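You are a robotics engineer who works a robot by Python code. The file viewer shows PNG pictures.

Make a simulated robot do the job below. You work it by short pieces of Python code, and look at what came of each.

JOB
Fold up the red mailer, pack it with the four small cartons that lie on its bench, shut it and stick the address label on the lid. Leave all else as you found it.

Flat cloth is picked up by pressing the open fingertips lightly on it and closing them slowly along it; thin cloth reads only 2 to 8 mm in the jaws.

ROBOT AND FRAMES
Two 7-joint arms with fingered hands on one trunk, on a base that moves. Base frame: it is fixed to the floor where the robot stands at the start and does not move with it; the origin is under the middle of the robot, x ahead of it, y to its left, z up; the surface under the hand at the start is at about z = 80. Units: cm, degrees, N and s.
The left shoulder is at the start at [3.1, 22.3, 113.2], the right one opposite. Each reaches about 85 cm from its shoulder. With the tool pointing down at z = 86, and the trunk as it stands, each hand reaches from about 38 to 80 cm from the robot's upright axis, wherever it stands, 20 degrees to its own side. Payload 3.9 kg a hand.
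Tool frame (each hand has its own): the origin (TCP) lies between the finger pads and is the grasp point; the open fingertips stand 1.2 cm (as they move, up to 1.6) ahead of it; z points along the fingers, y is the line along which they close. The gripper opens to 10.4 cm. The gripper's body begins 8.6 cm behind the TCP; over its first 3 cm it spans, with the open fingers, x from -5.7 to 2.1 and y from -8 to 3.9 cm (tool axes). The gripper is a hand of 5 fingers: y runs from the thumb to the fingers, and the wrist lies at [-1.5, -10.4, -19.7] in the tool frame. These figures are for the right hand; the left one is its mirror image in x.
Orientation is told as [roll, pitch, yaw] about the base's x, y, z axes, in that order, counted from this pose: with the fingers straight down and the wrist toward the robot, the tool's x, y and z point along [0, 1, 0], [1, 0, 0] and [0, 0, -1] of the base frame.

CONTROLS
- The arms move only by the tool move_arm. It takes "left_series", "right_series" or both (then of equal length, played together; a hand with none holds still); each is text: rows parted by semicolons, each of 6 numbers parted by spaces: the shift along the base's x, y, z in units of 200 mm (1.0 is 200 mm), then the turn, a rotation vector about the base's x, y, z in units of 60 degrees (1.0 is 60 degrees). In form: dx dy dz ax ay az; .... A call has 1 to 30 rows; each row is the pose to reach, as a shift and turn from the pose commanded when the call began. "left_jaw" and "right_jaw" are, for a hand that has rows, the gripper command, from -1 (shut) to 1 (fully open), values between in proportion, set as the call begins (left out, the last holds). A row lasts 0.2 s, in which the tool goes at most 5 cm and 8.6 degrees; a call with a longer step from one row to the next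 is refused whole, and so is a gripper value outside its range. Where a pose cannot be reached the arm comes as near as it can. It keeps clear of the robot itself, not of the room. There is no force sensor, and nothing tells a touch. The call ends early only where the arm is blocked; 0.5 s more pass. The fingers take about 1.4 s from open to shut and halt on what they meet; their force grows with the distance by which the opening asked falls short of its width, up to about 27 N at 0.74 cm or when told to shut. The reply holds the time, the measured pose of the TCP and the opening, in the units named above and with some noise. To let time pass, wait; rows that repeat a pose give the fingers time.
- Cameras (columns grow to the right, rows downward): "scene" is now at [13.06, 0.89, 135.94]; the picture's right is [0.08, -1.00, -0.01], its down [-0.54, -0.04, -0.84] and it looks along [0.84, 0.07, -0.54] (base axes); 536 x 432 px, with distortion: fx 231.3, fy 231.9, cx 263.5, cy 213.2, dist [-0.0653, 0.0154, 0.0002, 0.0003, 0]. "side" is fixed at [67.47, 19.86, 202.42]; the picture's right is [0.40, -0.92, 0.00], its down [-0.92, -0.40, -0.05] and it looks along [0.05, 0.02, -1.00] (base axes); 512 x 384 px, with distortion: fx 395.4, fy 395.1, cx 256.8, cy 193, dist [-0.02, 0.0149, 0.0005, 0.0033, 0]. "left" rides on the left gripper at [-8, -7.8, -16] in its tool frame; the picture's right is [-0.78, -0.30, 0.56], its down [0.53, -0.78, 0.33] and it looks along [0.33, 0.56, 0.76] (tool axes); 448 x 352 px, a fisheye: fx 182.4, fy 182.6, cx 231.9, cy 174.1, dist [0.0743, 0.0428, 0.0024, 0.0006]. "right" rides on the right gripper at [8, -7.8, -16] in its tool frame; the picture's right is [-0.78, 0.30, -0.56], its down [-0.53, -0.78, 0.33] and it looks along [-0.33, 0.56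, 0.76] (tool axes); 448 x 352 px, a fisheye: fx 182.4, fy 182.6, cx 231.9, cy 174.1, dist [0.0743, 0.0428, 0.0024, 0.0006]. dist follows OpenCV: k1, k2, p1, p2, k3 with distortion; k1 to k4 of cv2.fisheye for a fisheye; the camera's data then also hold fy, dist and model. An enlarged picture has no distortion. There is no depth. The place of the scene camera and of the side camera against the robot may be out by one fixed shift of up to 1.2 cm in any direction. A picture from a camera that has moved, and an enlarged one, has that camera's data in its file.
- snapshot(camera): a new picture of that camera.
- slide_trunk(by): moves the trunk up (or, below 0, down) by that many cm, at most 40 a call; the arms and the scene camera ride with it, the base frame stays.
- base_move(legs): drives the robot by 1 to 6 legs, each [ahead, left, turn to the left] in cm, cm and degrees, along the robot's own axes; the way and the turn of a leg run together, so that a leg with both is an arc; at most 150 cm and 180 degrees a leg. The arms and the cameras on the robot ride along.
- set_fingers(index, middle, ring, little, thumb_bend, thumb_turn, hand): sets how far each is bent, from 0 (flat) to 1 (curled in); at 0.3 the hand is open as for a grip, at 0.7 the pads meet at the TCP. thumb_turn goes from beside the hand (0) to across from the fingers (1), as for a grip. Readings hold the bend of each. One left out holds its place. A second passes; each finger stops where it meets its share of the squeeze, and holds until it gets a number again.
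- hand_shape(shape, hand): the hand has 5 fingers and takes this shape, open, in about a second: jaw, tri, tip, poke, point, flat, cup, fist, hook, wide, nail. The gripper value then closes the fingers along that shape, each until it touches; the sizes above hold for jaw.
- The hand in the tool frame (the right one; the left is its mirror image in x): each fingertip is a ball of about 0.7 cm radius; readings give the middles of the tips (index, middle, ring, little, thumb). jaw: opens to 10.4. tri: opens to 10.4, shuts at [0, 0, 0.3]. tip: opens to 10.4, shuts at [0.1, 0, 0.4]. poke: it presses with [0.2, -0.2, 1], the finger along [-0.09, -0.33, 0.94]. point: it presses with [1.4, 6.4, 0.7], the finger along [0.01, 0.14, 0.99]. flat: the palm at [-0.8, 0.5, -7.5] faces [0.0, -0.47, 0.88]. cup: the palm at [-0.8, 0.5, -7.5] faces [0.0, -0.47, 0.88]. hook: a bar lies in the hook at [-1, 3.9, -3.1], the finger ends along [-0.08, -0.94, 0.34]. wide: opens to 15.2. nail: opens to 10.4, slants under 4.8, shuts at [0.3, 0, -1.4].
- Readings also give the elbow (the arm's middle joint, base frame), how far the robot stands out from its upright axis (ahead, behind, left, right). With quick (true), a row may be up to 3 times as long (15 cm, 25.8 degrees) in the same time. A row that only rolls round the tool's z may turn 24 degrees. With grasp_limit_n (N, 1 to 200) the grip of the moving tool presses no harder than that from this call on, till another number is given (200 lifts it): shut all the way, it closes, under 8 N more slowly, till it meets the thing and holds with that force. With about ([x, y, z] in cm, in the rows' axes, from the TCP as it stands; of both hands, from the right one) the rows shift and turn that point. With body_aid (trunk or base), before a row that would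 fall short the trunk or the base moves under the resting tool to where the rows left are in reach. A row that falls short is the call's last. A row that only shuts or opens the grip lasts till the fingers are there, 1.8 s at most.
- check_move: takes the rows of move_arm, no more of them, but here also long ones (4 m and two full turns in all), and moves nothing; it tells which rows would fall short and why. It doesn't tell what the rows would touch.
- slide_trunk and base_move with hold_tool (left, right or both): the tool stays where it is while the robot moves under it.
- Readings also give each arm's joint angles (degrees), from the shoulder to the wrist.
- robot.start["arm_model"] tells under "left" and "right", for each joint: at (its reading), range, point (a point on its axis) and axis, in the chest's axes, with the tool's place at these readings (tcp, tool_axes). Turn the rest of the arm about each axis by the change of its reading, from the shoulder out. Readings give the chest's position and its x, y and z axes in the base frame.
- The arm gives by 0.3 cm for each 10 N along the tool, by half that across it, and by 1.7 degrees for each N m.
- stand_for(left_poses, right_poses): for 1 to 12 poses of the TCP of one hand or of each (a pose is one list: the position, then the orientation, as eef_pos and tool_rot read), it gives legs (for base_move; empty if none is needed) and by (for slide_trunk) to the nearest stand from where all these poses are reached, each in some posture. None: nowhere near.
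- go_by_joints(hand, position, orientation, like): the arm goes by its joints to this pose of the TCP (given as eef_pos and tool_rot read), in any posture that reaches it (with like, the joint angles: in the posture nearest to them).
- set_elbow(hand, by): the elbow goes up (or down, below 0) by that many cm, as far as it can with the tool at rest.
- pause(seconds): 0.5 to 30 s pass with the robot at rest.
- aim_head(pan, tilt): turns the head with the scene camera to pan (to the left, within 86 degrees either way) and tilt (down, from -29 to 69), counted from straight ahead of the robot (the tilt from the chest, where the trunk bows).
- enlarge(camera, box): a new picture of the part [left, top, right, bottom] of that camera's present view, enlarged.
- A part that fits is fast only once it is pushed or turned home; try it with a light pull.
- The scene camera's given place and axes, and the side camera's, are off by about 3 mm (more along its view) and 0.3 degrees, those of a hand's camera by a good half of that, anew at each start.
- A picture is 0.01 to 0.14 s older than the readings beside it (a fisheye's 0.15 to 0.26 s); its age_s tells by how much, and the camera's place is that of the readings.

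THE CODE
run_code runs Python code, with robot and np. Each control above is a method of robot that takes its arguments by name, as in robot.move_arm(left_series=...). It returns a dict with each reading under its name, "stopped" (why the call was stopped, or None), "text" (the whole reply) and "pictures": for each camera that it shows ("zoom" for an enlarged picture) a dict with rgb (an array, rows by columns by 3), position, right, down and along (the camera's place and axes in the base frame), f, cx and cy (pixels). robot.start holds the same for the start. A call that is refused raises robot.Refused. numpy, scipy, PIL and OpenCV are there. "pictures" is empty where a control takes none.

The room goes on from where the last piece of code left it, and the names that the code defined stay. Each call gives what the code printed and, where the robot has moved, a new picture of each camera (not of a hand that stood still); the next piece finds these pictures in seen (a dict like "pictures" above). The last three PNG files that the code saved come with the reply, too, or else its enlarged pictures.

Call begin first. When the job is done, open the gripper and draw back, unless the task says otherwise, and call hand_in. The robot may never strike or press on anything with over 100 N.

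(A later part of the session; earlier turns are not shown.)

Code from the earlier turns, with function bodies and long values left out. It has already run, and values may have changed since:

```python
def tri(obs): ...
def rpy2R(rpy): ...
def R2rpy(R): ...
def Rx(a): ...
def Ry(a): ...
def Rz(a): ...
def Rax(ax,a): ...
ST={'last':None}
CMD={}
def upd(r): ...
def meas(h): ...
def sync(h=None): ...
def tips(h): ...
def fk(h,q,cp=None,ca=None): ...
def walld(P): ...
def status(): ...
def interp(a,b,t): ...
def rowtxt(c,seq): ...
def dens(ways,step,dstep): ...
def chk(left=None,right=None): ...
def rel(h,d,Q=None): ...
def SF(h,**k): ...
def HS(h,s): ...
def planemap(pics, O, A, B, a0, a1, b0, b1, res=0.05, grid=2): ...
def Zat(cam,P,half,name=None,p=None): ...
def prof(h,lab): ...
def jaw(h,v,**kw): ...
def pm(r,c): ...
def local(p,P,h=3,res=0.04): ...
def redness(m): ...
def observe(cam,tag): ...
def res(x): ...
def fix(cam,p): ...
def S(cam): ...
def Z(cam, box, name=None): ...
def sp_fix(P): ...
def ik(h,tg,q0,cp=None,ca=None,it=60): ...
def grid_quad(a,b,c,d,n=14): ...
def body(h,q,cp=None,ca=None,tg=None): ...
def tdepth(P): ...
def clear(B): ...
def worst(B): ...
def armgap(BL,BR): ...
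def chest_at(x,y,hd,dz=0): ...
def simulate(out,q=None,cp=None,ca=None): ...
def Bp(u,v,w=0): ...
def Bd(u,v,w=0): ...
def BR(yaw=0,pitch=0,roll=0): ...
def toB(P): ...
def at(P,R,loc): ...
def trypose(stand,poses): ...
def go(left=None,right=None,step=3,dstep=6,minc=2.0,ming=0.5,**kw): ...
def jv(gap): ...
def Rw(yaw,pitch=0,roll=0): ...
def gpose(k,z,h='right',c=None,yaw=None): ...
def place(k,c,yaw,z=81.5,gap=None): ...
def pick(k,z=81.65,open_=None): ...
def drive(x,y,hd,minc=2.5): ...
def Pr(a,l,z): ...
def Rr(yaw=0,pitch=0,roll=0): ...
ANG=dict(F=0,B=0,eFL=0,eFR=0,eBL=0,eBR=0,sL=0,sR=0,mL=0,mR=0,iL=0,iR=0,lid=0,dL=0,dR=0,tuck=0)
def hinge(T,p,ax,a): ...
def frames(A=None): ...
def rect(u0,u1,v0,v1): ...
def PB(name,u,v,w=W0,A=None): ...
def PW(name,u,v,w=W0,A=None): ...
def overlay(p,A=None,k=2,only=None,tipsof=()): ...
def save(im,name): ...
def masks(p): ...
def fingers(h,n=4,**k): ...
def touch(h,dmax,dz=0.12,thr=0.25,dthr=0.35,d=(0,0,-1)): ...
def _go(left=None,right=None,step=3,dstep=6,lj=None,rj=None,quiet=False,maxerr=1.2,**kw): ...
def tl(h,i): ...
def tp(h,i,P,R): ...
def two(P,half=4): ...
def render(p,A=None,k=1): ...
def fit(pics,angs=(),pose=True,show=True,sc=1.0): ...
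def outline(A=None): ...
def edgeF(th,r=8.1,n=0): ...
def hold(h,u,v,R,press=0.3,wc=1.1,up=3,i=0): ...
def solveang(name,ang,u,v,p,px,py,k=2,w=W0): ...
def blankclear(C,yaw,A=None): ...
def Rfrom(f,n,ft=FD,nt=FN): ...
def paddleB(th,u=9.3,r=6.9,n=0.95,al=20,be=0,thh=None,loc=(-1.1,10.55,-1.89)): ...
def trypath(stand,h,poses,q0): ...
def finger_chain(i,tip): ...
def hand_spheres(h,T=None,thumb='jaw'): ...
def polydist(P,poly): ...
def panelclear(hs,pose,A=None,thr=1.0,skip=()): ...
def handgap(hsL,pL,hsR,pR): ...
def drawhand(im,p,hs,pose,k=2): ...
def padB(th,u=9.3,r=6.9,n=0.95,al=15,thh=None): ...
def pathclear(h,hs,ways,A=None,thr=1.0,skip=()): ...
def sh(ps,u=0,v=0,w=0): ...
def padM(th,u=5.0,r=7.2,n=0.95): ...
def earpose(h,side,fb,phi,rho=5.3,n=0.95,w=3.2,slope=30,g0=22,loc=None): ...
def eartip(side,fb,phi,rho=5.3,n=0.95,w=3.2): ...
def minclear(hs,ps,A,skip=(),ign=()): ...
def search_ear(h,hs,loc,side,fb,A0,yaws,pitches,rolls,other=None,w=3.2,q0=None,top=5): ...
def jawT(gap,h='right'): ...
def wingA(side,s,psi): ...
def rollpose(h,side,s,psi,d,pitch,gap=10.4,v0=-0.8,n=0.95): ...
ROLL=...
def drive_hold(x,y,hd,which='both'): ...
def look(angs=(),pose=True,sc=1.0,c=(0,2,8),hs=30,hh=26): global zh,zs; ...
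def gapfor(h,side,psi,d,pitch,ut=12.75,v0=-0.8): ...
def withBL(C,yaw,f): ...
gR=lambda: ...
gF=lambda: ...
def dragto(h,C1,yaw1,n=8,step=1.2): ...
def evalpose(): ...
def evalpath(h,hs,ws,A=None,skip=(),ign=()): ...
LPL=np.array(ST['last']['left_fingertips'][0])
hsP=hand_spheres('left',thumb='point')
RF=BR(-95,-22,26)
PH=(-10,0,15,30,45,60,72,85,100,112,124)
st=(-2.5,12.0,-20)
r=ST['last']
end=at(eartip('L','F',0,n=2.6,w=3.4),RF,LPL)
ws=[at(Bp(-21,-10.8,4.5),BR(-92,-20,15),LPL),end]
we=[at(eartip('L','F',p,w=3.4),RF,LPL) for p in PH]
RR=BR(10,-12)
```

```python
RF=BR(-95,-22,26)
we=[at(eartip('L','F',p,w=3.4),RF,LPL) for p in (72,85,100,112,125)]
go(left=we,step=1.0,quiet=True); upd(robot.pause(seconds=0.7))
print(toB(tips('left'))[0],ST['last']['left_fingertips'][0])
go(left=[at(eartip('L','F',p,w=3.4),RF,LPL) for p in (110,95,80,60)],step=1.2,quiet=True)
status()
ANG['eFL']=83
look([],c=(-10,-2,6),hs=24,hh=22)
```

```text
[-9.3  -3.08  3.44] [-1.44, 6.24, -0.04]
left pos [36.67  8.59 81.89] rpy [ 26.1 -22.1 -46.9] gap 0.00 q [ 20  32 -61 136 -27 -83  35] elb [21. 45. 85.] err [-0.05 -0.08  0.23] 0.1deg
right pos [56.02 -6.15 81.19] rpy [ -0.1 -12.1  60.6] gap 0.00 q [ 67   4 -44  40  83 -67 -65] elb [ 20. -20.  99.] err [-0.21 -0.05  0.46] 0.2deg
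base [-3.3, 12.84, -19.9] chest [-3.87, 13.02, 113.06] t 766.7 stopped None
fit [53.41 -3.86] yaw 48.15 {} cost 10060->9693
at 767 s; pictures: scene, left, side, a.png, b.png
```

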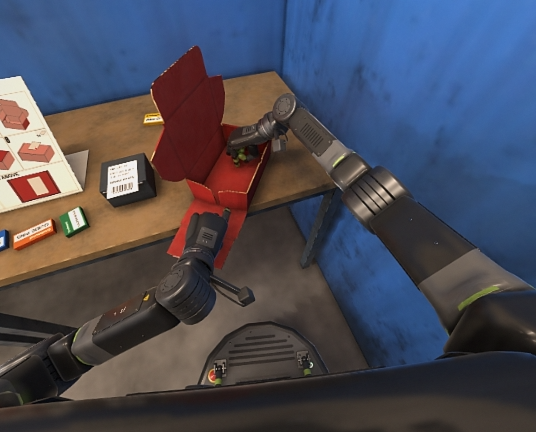

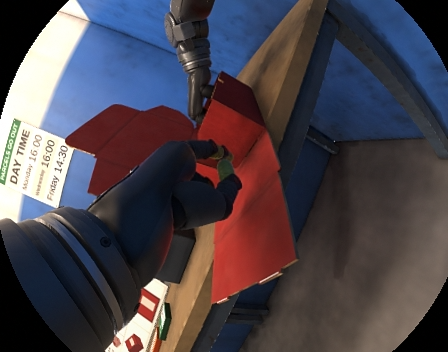

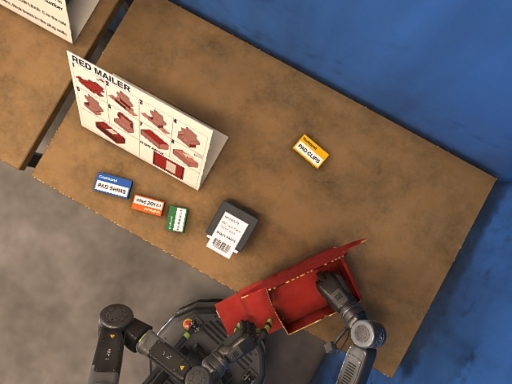

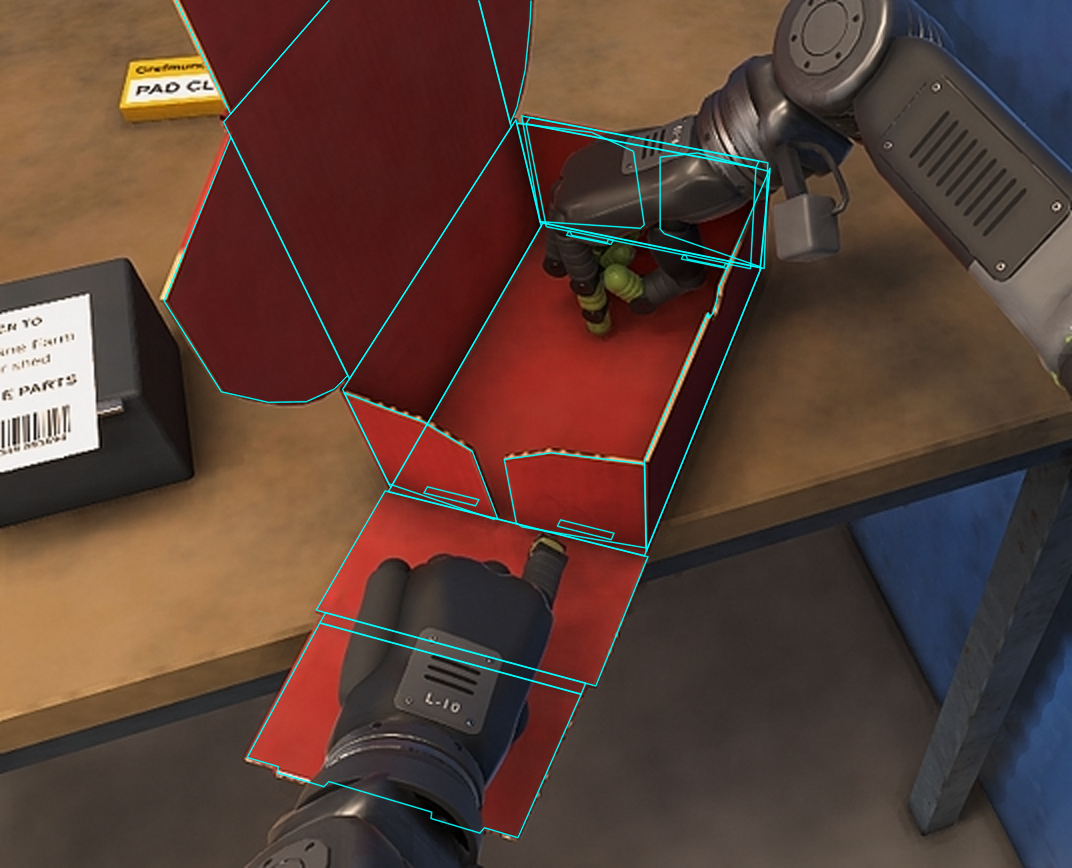

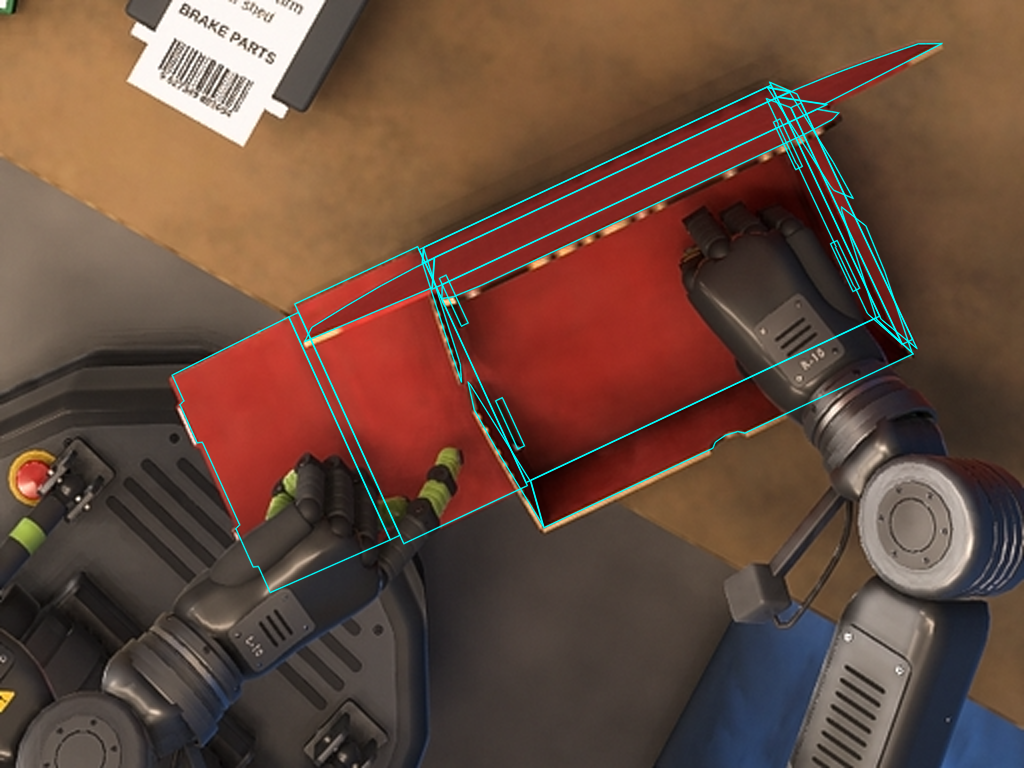

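```python
ws=[at(Bp(-20,-2,4),BR(-92,-33,10),LPL),at(Bp(-25,-1,4),BR(-90,-46,0),LPL),at(Bp(-31,-1,2.5),BR(-90,-60,0),LPL),at(Bp(-31.5,-1,-5),BR(-90,-75,0),LPL)]
print(evalpath('left',hsP,ws))
P0=rollpose('left','L',0,0,5.5,-80)
print(chk(left=ws+[sh(P0,0,0,-3)]+[rollpose('left','L',*x) for x in ROLL[::2]]+[rollpose('left','L',90,180,4.8,0,gap=1)]))
```

```text
((0.8, 'iL', 'thumb2'), (10.6, 'table', 'h2'), 0, (18.4, 'h2', 'cam'), array([ -10,   41,  -58,   85, -135,  -75,  155]))
every row is in reach
left fingertips at the last pose, as now bent (base frame): [[47.9, -2.0, 84.0], [44.4, 4.4, 89.7], [45.2, 5.7, 90.3], [46.0, 6.6, 90.7], [45.4, -0.2, 86.7]]
at 767 s; pictures: scene, side
```

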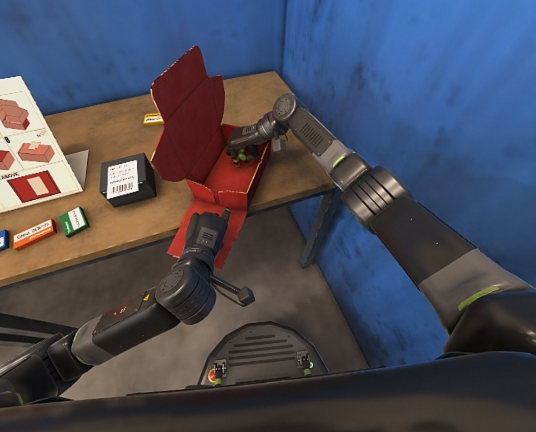

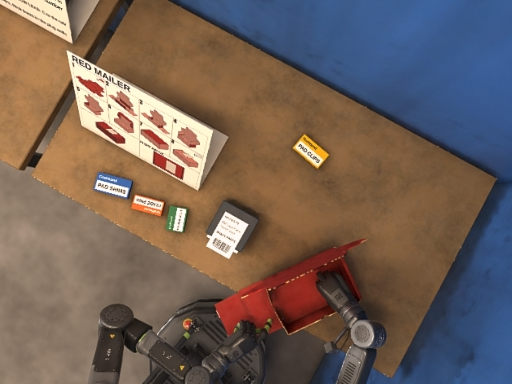

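```python
ws=[at(Bp(-20,-2,4.6),BR(-92,-34,10),LPL),at(Bp(-25,-1,4.9),BR(-90,-47,0),LPL),at(Bp(-31,-1,3),BR(-90,-60,0),LPL),at(Bp(-31.5,-1,-5),BR(-90,-75,0),LPL)]
print(evalpath('left',hsP,ws))
go(left=ws[:2],step=2,quiet=True); status()
r=upd(robot.set_elbow(hand='left',by=-8)); status()
go(left=ws[2:],step=2,quiet=True); status()
HS('left','jaw'); jaw('left',1,grasp_limit_n=27)
CMD['left']=meas('left'); print(ST['last']['left_fingertips'])
hsJL=hand_spheres('left')
look([],c=(-14,-2,3),hs=26,hh=26)
P0=rollpose('left','L',0,0,5.5,-80)
print(pathclear('left',hsJL,[sh(P0,0,0,-3)],thr=2.5))
print(chk(left=[sh(P0,0,0,-3)]+[rollpose('left','L',*x) for x in ROLL]+[rollpose('left','L',90,180,4.8,0,gap=1)]))
```

```text
((1.5, 'iL', 'thumb2'), (10.6, 'table', 'h2'), 0, (18.4, 'h2', 'cam'), array([  -9,   41,  -58,   85, -135,  -75,  155]))
left pos [31.62 16.02 80.3 ] rpy [  0.  -46.9 -41.8] gap 0.00 q [-14  60 -47 135 -78 -42 105] elb [13. 60. 96.] err [-0.3   0.12 -0.11] 0.1deg
right pos [56.2  -6.08 81.16] rpy [ -0.2 -12.2  60.6] gap 0.00 q [ 67   4 -44  40  83 -67 -65] elb [ 20. -20.  98.] err [-0.03  0.02  0.43] 0.3deg
base [-3.29, 12.85, -19.9] chest [-3.84, 13.07, 113.04] t 768.7 stopped None
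left pos [31.62 15.99 80.27] rpy [  0.3 -47.  -41.9] gap 0.00 q [-38  28 -11 135 -52  -6  64] elb [-4. 53. 90.] err [-0.3   0.09 -0.14] 0.3deg
right pos [56.21 -6.06 81.15] rpy [ -0.3 -12.2  60.5] gap 0.00 q [ 67   3 -44  40  83 -67 -65] elb [ 20. -20.  98.] err [-0.02  0.04  0.42] 0.5deg
base [-3.29, 12.85, -19.9] chest [-3.87, 13.06, 113.05] t 770.6 stopped None
left pos [28.79 18.59 69.1 ] rpy [  0.2 -75.1 -42. ] gap 0.00 q [-30   6   0  86 -17  65  19] elb [-7. 41. 85.] err [-0.23  0.09  0.03] 0.1deg
right pos [56.17 -5.88 81.04] rpy [ -0.3 -12.3  60.5] gap 0.00 q [ 67   3 -44  40  83 -67 -65] elb [ 20. -20.  99.] err [-0.06  0.22  0.31] 0.5deg
base [-3.29, 12.85, -19.9] chest [-3.85, 13.06, 113.02] t 772.6 stopped None
[[-0.57, 5.49, 0.38], [1.05, 5.88, 0.39], [2.76, 5.93, -0.05], [4.37, 5.73, -1.93], [-0.02, -6.02, 0.19]]
fit [53.53 -3.75] yaw 48.52 {} cost 7581->6972
{'iL': (2.1, 'middle1', 6, 7)}
every row is in reach
left fingertips at the last pose, as now bent (base frame): [[48.3, -0.9, 83.5], [49.7, 0.1, 83.5], [50.9, 1.3, 83.9], [51.7, 2.6, 85.8], [40.1, 7.1, 83.7]]
at 774 s; pictures: scene, left, side, a.png, b.png
```

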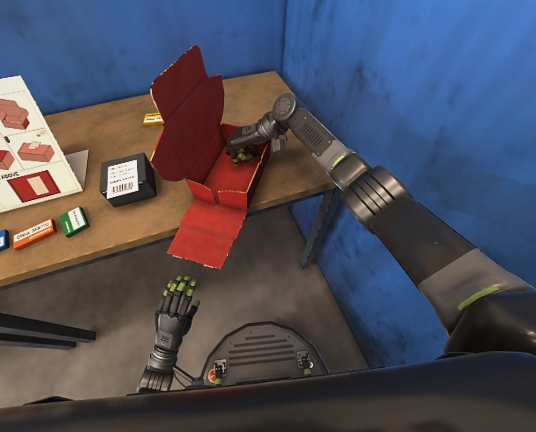

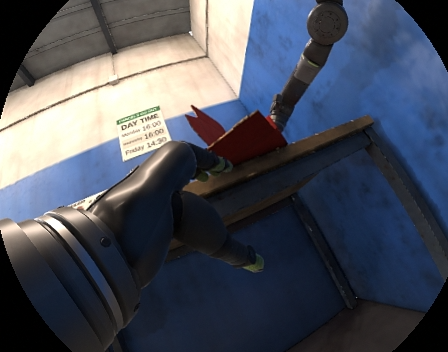

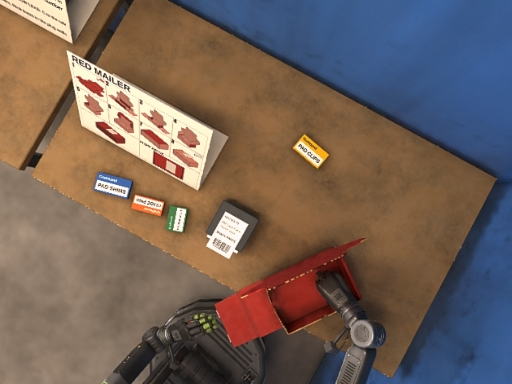

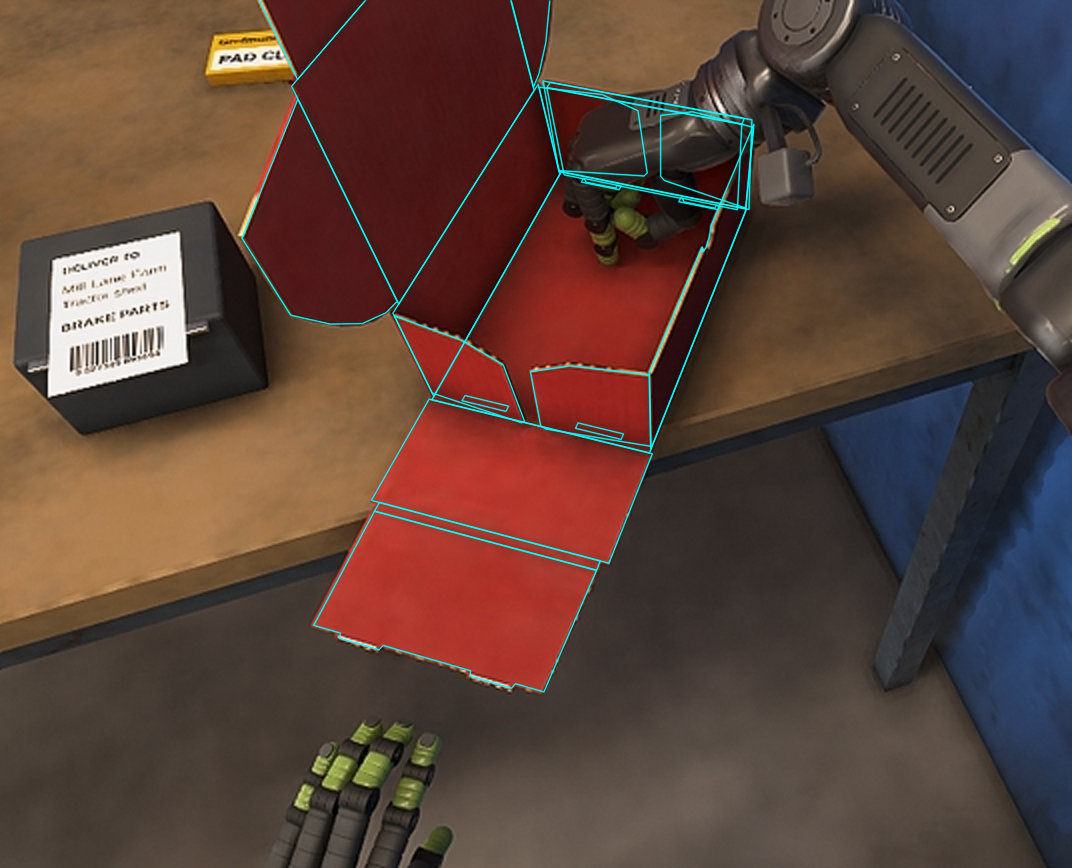

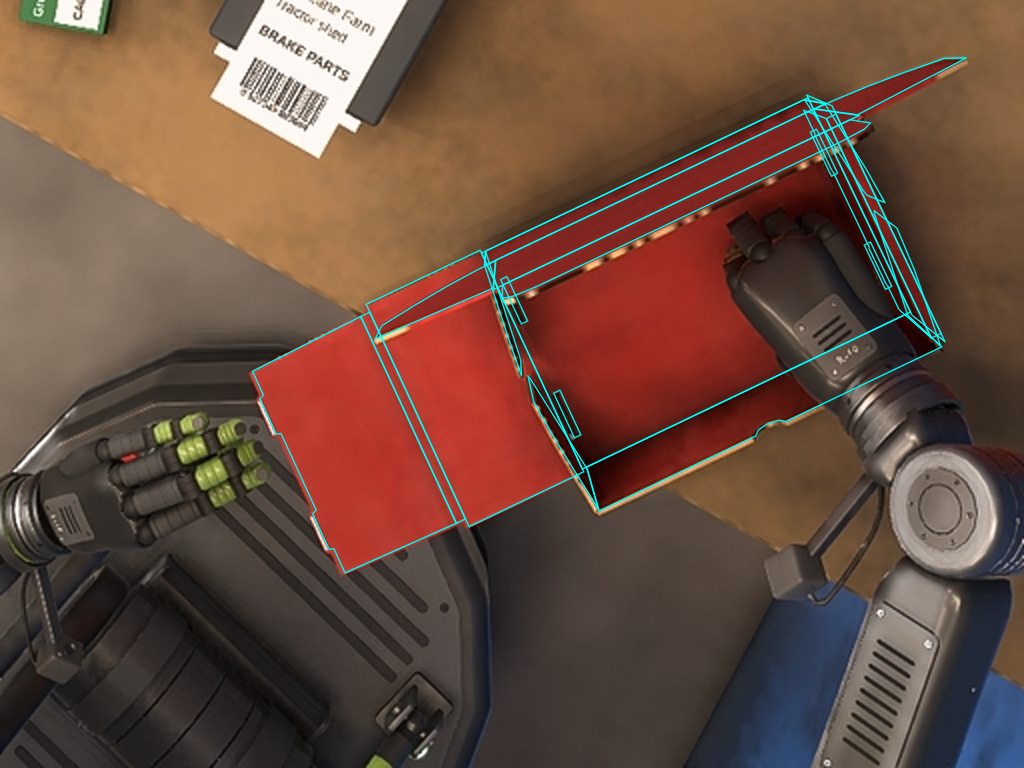

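```python
go(right=rel('right',(0,0,-0.2)),step=1,quiet=True)
for x in ROLL[:10]:
    c=panelclear(hsJL,rollpose('left','L',*x),wingA('L',x[0],x[1]),thr=2.5,skip=('indextip','middletip','ringtip','index2','middle2','ring2'))
    print(x,{k:v for k,v in c.items() if k not in('iL',)})
go(left=sh(P0,0,0,-3),step=2,quiet=True)
go(left=[rollpose('left','L',*x) for x in ROLL[:5]],step=1.0,quiet=True)
status(); print(toB(tips('right'))[0],ST['last']['right_fingertips'][0])
ANG.update(wingA('L',40,24))
look(['B'],c=(-10,2,6),hs=26,hh=24)
```

```text
(0, 0, 5.5, -80) {}
(10, 7, 5.5, -78) {}
(20, 14, 5.5, -75) {}
(30, 19, 5.5, -72) {}
(40, 24, 5.5, -68) {}
(50, 27, 5.5, -65) {}
(60, 30, 5.5, -61) {}
(70, 32, 5.5, -57) {}
(80, 34, 5.5, -54) {}
(90, 36, 5.5, -50) {}
left pos [35.01 11.71 85.17] rpy [ -0.1 -68.1 -41.4] gap 10.32 q [-29  17 -12 125   0  16   7] elb [-4. 46. 85.] err [ 0.24 -0.05  0.03] 0.1deg
right pos [56.17 -5.93 81.04] rpy [ -0.2 -12.3  60.5] gap 0.00 q [ 67   3 -44  39  83 -67 -66] elb [ 20. -20.  99.] err [-0.06  0.17  0.51] 0.4deg
base [-3.29, 12.85, -19.9] chest [-3.92, 13.07, 113.04] t 780.4 stopped None
[3.15 0.48 0.7 ] [0.19, 0.33, 0.42]
fit [53.6  -3.78] yaw 48.51 {'B': 86.9} cost 8685->8313
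at 781 s; pictures: scene, left, side, a.png, b.png
```

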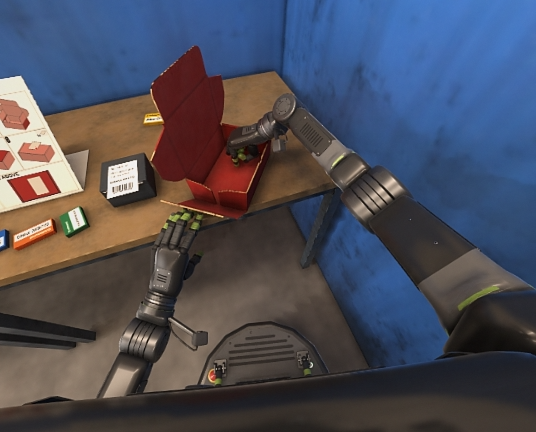

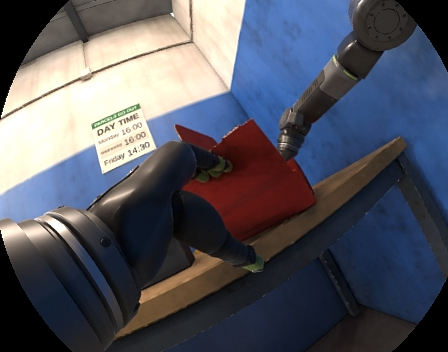

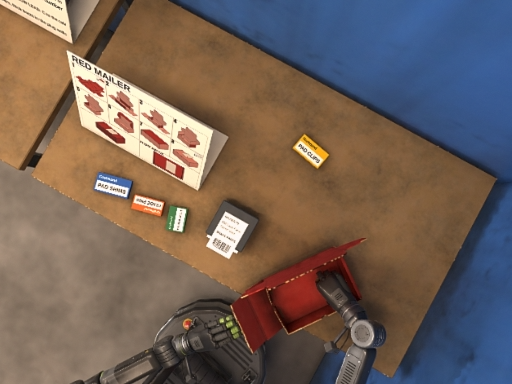

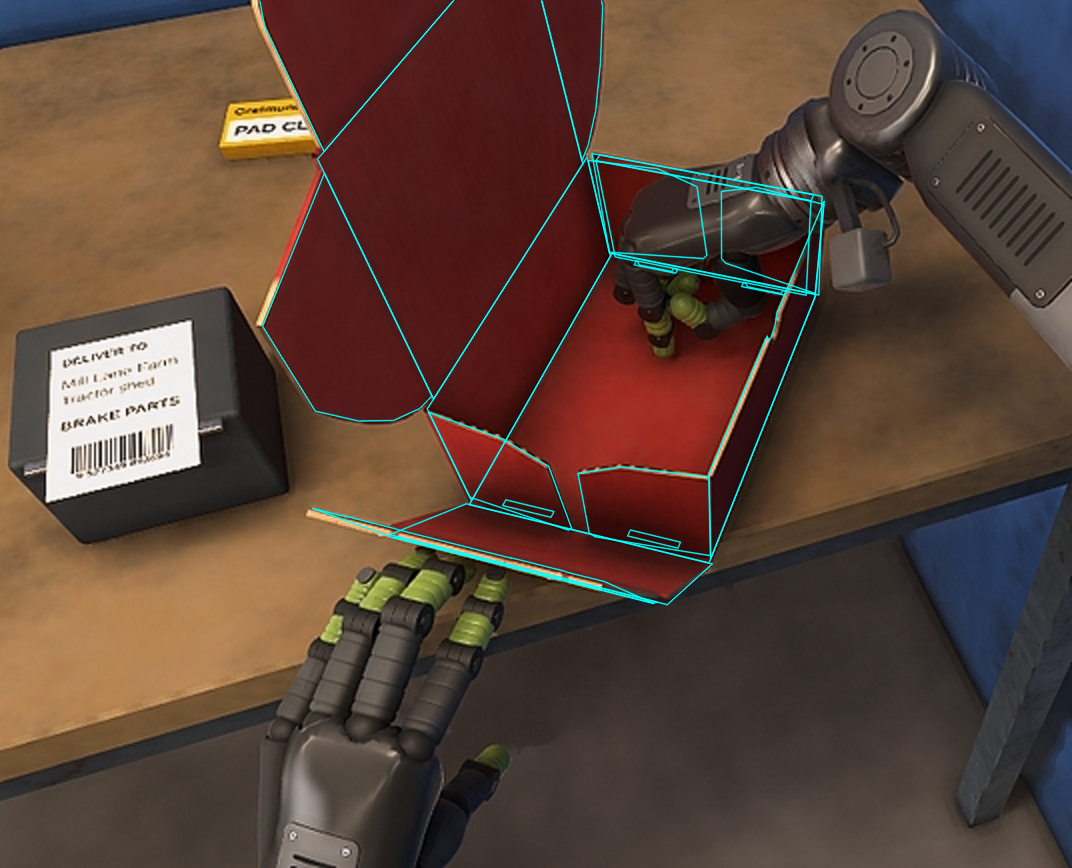

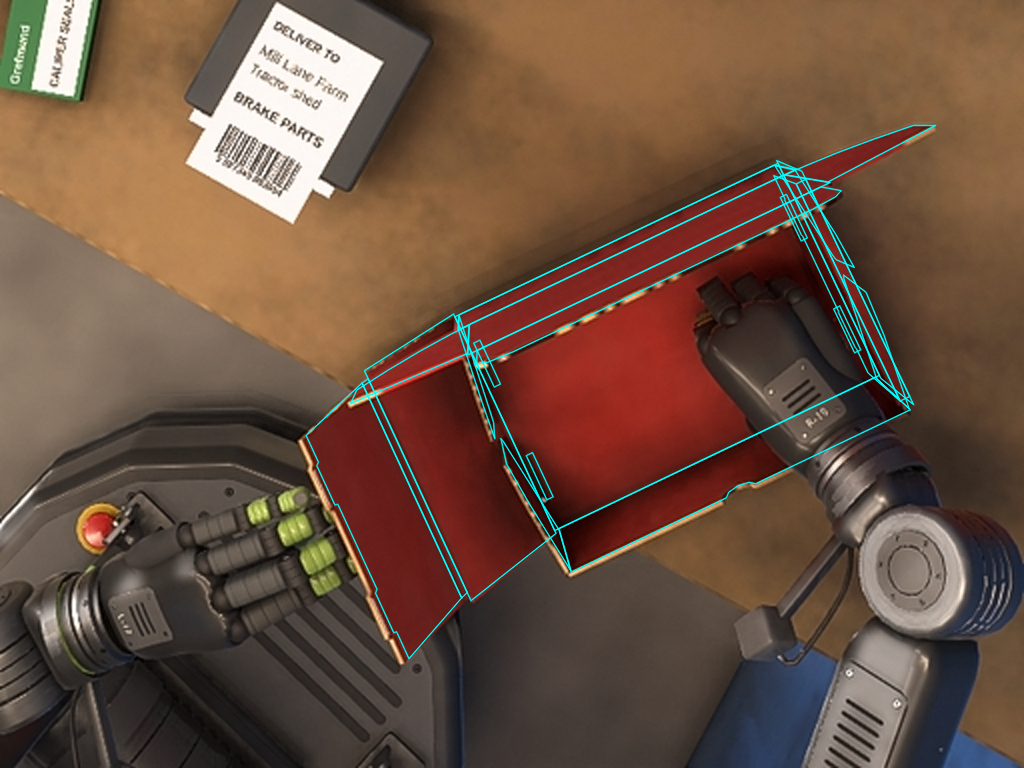

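```python
go(left=[rollpose('left','L',*x) for x in ROLL[5:10]],step=1.0,quiet=True)
ANG.update(wingA('L',90,33)); look([],c=(-10,2,6),hs=26,hh=24); status()
go(left=[rollpose('left','L',*x) for x in ROLL[10:14]],step=0.8,quiet=True)
status(); print(toB(tips('right'))[0],ST['last']['right_fingertips'][0])
ANG.update(wingA('L',90,88)); ANG['eFL']=ANG['eBL']=90
look(['B'],c=(-8,2,6),hs=22,hh=22)
Zat('right',Bp(-8,0,6),11,'c.png')
```

```text
fit [53.5  -3.74] yaw 48.43 {} cost 8174->8069
left pos [43.35  4.15 89.74] rpy [ -0.1 -50.1 -41.3] gap 10.33 q [  0  13 -19 130   2 -34   8] elb [ 9. 39. 80.] err [ 0.2  -0.23  0.03] 0.2deg
right pos [56.16 -5.93 81.04] rpy [ -0.1 -12.3  60.5] gap 0.00 q [ 67   3 -44  39  83 -67 -66] elb [ 20. -20.  99.] err [-0.07  0.17  0.51] 0.4deg
base [-3.3, 12.85, -19.9] chest [-3.9, 13.05, 113.04] t 783.9 stopped None
left pos [44.71  3.1  87.55] rpy [  0.2 -28.3 -41.7] gap 10.11 q [ 16  14 -24 127   8 -66  12] elb [18. 36. 81.] err [ 0.15 -0.02  0.21] 0.3deg
right pos [56.16 -6.   81.25] rpy [ -0.1 -12.4  60.5] gap 0.00 q [ 67   3 -44  39  83 -67 -66] elb [ 20. -19.  99.] err [-0.07  0.1   0.72] 0.5deg
base [-3.29, 12.85, -19.9] chest [-3.9, 13.04, 113.1] t 785.7 stopped None
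[3.22 0.44 0.91] [0.19, 0.33, 0.42]
fit [53.5  -3.69] yaw 48.40 {'B': 87.2} cost 10249->10004
at 786 s; pictures: scene, left, side, a.png, b.png, c.png
```

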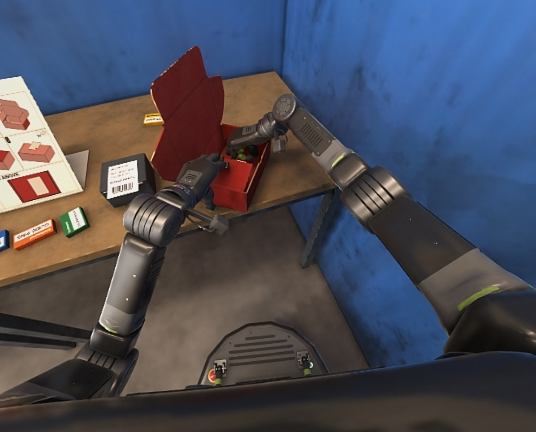

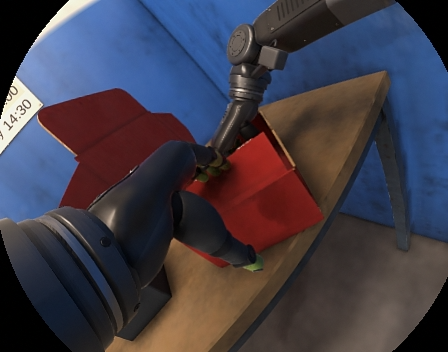

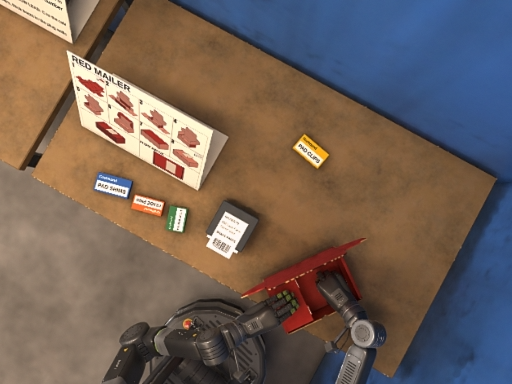

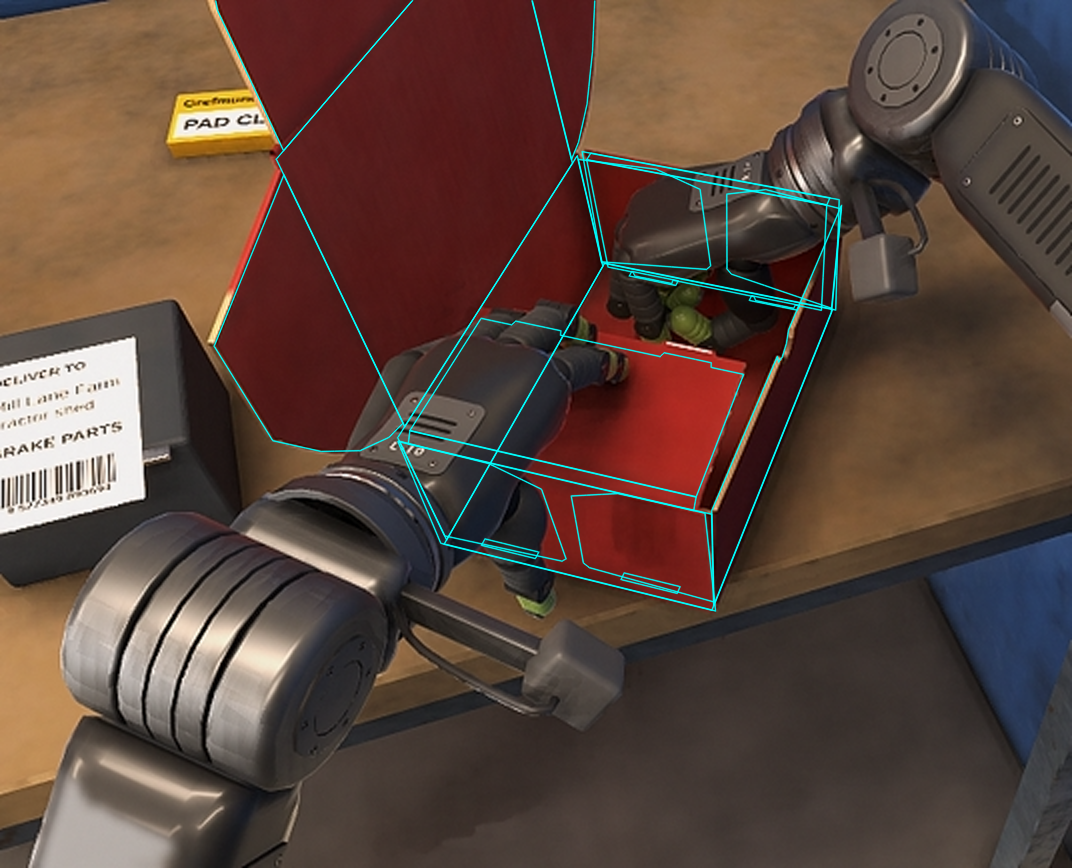

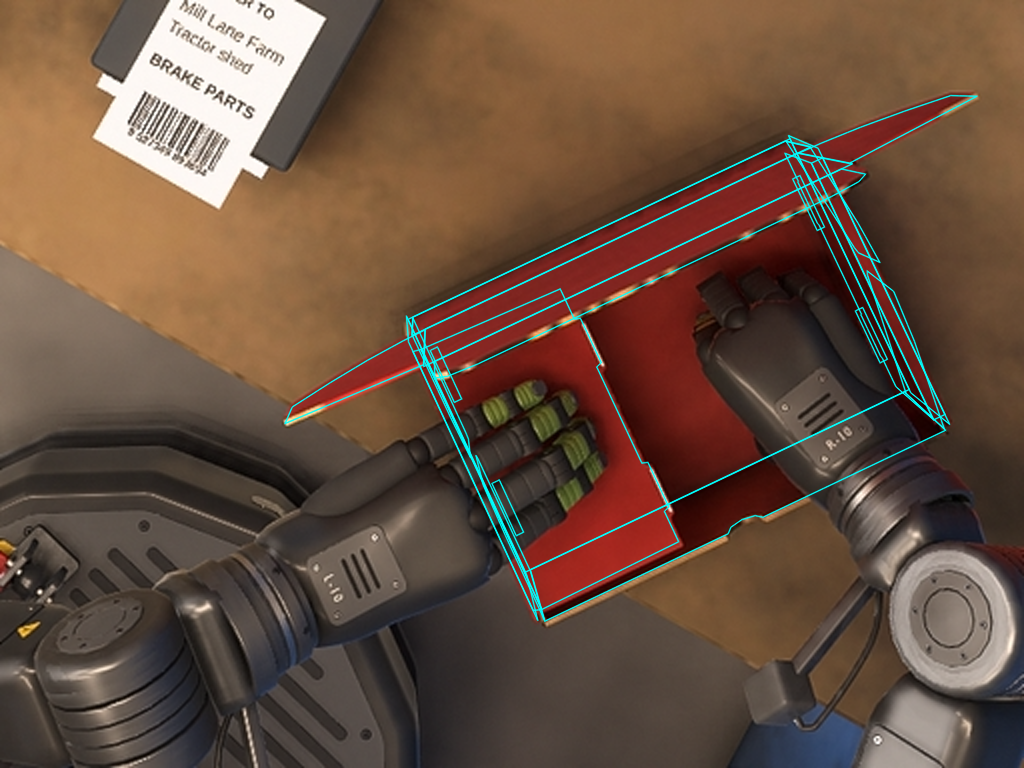

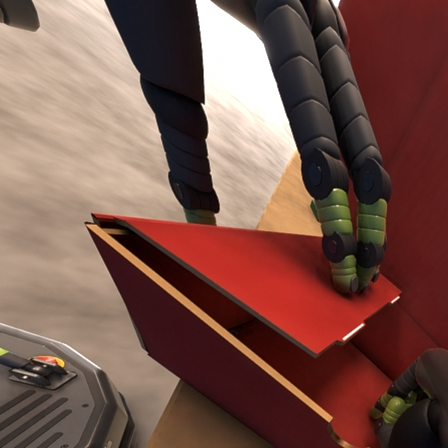

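```python
go(left=[rollpose('left','L',*x) for x in ROLL[14:16]],step=0.7,quiet=True)
def rep(h,x):
    T=toB(tips(h)); print(x,ST['last'][h+'_finger_gap'],T[0],T[1],T[2],T[4],'err',meas(h)[0]-CMD[h][0])
for g in [9.4,8.4,7.4,6.6,6.1]:
    go(left=rollpose('left','L',90,112,5.3,-12,gap=g),lj=jv(g),step=0.7,quiet=True); rep('left',g)
SEQ2=[(120,5.3,-9),(128,5.3,-6),(136,5.3,-4),(144,5.3,-3),(151,5.3,-2),(158,5.3,-1)]
for x in SEQ2:
    g,t=gapfor('left','L',*x,ut=12.95)
    go(left=rollpose('left','L',90,*x,gap=g),lj=jv(g),step=0.6,quiet=True); rep('left',x)
status()
ANG.update(wingA('L',90,158))
look(['B'],c=(-8,2,6),hs=22,hh=22)
Zat('right',Bp(-9,0,4),10,'c.png')
```

```text
9.4 9.2 [-6.54 -1.17  7.25] [-6.21  0.46  7.37] [-5.61  2.16  7.89] [-13.61  -0.69   5.69] err [ 0.37 -0.15 -0.08]
8.4 8.66 [-5.92 -1.16  7.47] [-6.01  0.47  7.48] [-5.77  2.23  8.04] [-14.8   -0.57   5.5 ] err [ 0.23  0.01 -0.04]
7.4 7.5 [-5.7  -1.22  7.75] [-5.7   0.4   7.72] [-5.71  2.16  8.09] [-14.46  -0.62   5.88] err [ 0.25 -0.03  0.04]
6.6 6.85 [-5.97 -1.3   7.6 ] [-5.88  0.42  7.66] [-5.94  2.09  8.03] [-13.76  -0.76   6.04] err [ 0.09  0.02 -0.02]
6.1 6.21 [-5.76 -1.33  7.59] [-5.93  0.31  7.52] [-5.9   2.05  7.97] [-13.33  -0.8    6.03] err [ 0.12 -0.09 -0.07]
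(120, 5.3, -9) 5.16 [-6.05 -1.36  7.02] [-6.08  0.29  7.02] [-6.12  1.97  7.42] [-12.5   -0.76   6.02] err [ 0.14 -0.06  0.13]
(128, 5.3, -6) 4.96 [-6.22 -1.3   6.15] [-6.18  0.37  6.19] [-6.32  1.94  6.63] [-12.61  -0.71   5.58] err [ 0.2  -0.06  0.05]
(136, 5.3, -4) 4.55 [-6.65 -1.31  5.32] [-6.52  0.52  5.4 ] [-6.6   2.    5.77] [-12.61  -0.65   5.09] err [ 0.22 -0.   -0.07]
(144, 5.3, -3) 3.9 [-7.31 -1.24  4.83] [-7.26  0.52  4.86] [-7.43  2.15  5.27] [-12.46  -0.6    4.72] err [0.24 0.05 0.01]
(151, 5.3, -2) 3.57 [-7.55 -1.29  4.48] [-7.35  0.4   4.49] [-7.65  2.03  4.85] [-12.43  -0.68   4.44] err [ 0.27 -0.12  0.12]
(158, 5.3, -1) 2.91 [-8.8  -1.18  4.06] [-8.76  0.47  3.96] [-8.83  2.06  4.36] [-12.34  -0.59   4.16] err [0.02 0.22 0.01]
left pos [45.08  2.95 84.29] rpy [  0.   -0.7 -41.7] gap 2.91 q [ 35  12 -30 112  19 -94  16] elb [26. 32. 86.] err [0.02 0.22 0.01] 0.3deg
right pos [56.23 -6.17 81.3 ] rpy [ -0.3 -12.3  60.6] gap 0.00 q [ 67   3 -44  39  83 -67 -66] elb [ 20. -20.  99.] err [-0.   -0.07  0.77] 0.5deg
base [-3.3, 12.85, -19.9] chest [-3.88, 13.06, 113.05] t 796.6 stopped None
fit [53.6  -3.75] yaw 48.39 {'B': 87.1} cost 10015->9758
at 797 s; pictures: scene, left, side, a.png, b.png, c.png
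```

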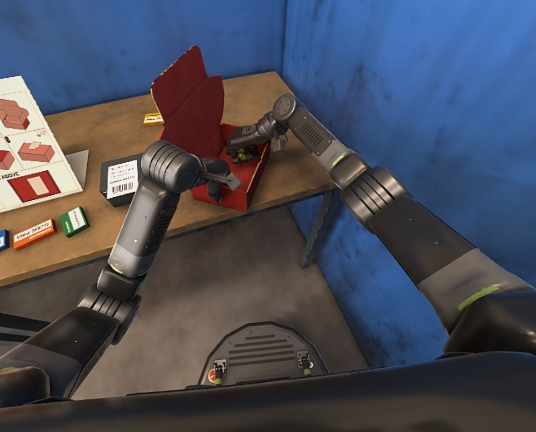

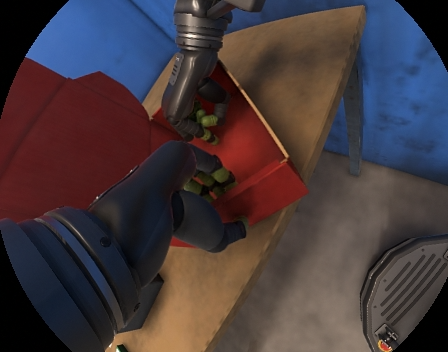

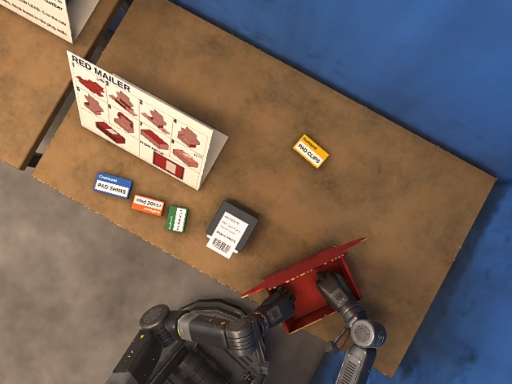

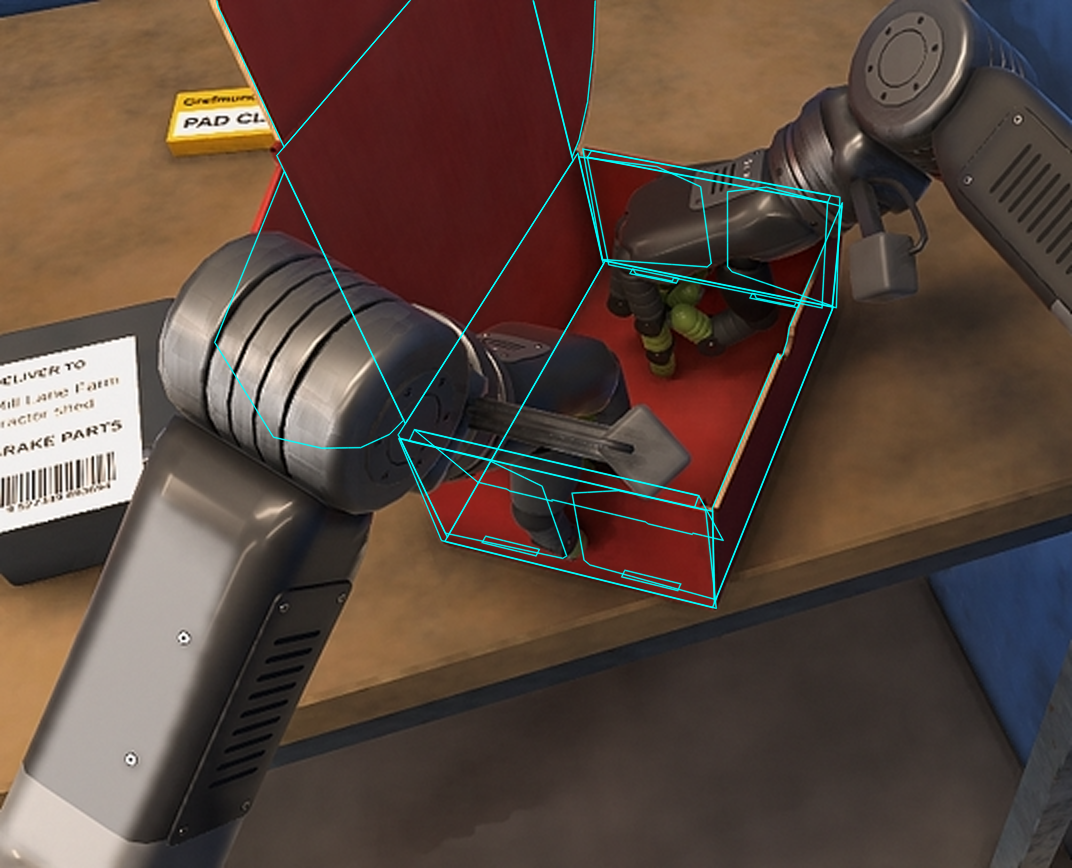

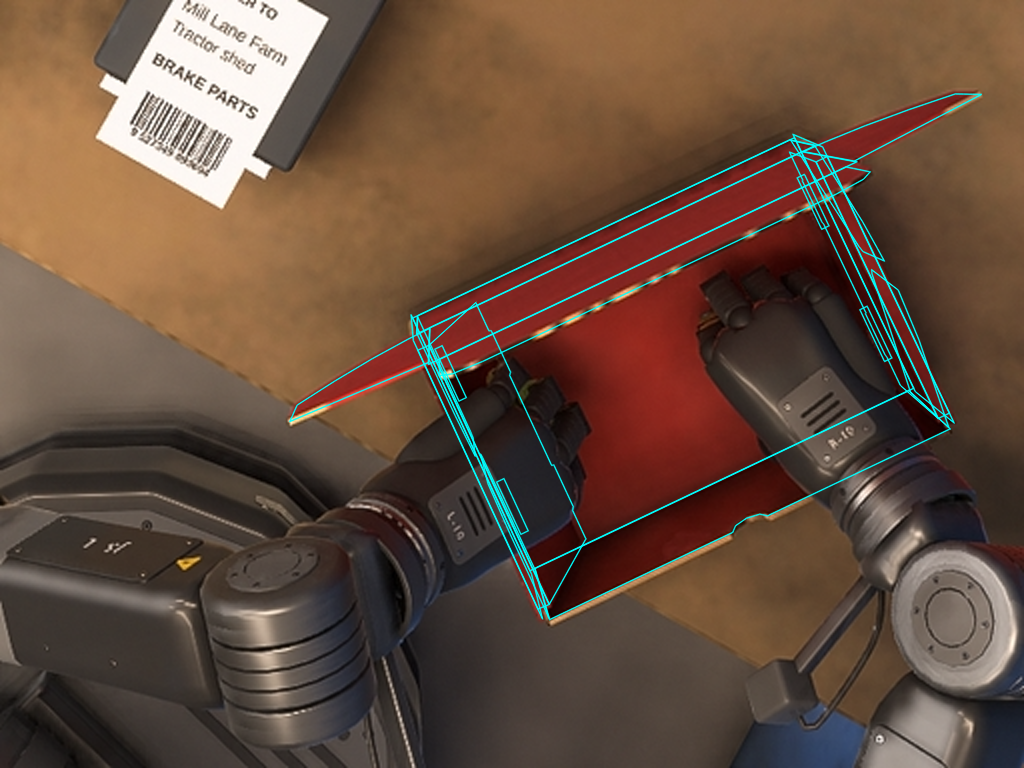

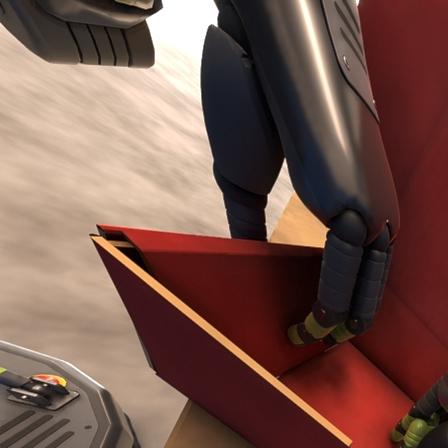

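```python
print(toB(CMD['left'][0]))
go(left=(Bp(-11.05,-0.8,4.3),BR(-90,0)),lj=jv(2.1),step=0.6,quiet=True); rep('left','a')
go(left=(Bp(-11.35,-0.8,4.35),BR(-90,0)),lj=-1,step=0.6,quiet=True,grasp_limit_n=40); rep('left','b')
for i in range(8):
    upd(robot.pause(seconds=1.0)); rep('left',i)
    if ST['last']['left_finger_gap']<1.0: break
ANG.update(wingA('L',90,180))
look([],c=(-8,2,6),hs=22,hh=22)
Zat('right',Bp(-10,0,3),9,'c.png')
```

```text
[-10.69  -0.82   4.28]
a 2.48 [-9.05 -1.2   3.94] [-9.    0.59  3.93] [-9.1   2.26  4.26] [-12.32  -0.51   4.  ] err [ 0.33  0.07 -0.05]
b 2.05 [-9.29 -1.46  3.87] [-9.27  0.22  4.01] [-9.28  2.01  4.41] [-12.39  -0.79   4.06] err [ 0.22 -0.19 -0.07]
0 2.05 [-9.31 -1.44  3.87] [-9.28  0.19  4.03] [-9.26  1.98  4.26] [-12.41  -0.77   4.06] err [ 0.22 -0.16 -0.07]
1 1.91 [-9.28 -1.4   3.97] [-9.27  0.24  4.04] [-9.36  1.91  4.36] [-12.38  -0.85   4.06] err [ 0.26 -0.14 -0.06]
2 1.9 [-9.36 -1.45  3.89] [-9.37  0.33  4.03] [-9.36  1.91  4.36] [-12.44  -0.69   4.1 ] err [ 0.26 -0.14 -0.06]
3 1.85 [-9.51 -1.31  3.8 ] [-9.5   0.44  4.08] [-9.57  2.11  4.32] [-12.5   -0.62   4.03] err [ 0.26 -0.06 -0.13]
4 1.81 [-9.69 -1.37  3.95] [-9.55  0.43  4.07] [-9.6   2.1   4.25] [-12.39  -0.7    4.02] err [ 0.22 -0.04 -0.14]
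5 1.59 [-10.12  -1.32   3.89] [-10.04   0.28   3.99] [-9.95  2.01  4.38] [-12.4   -0.67   4.03] err [ 0.09  0.03 -0.13]
6 1.52 [-10.33  -1.45   3.93] [-10.26   0.31   4.12] [-10.25   1.92   4.36] [-12.41  -0.75   4.09] err [-0.03  0.06 -0.15]
7 1.12 [-10.57  -1.43   3.95] [-10.39   0.22   4.08] [-10.31   1.92   4.31] [-12.32  -0.82   4.11] err [ 0.    0.06 -0.14]
fit [53.66 -3.76] yaw 48.37 {} cost 9521->9298
at 807 s; pictures: scene, left, side, a.png, b.png, c.png
```

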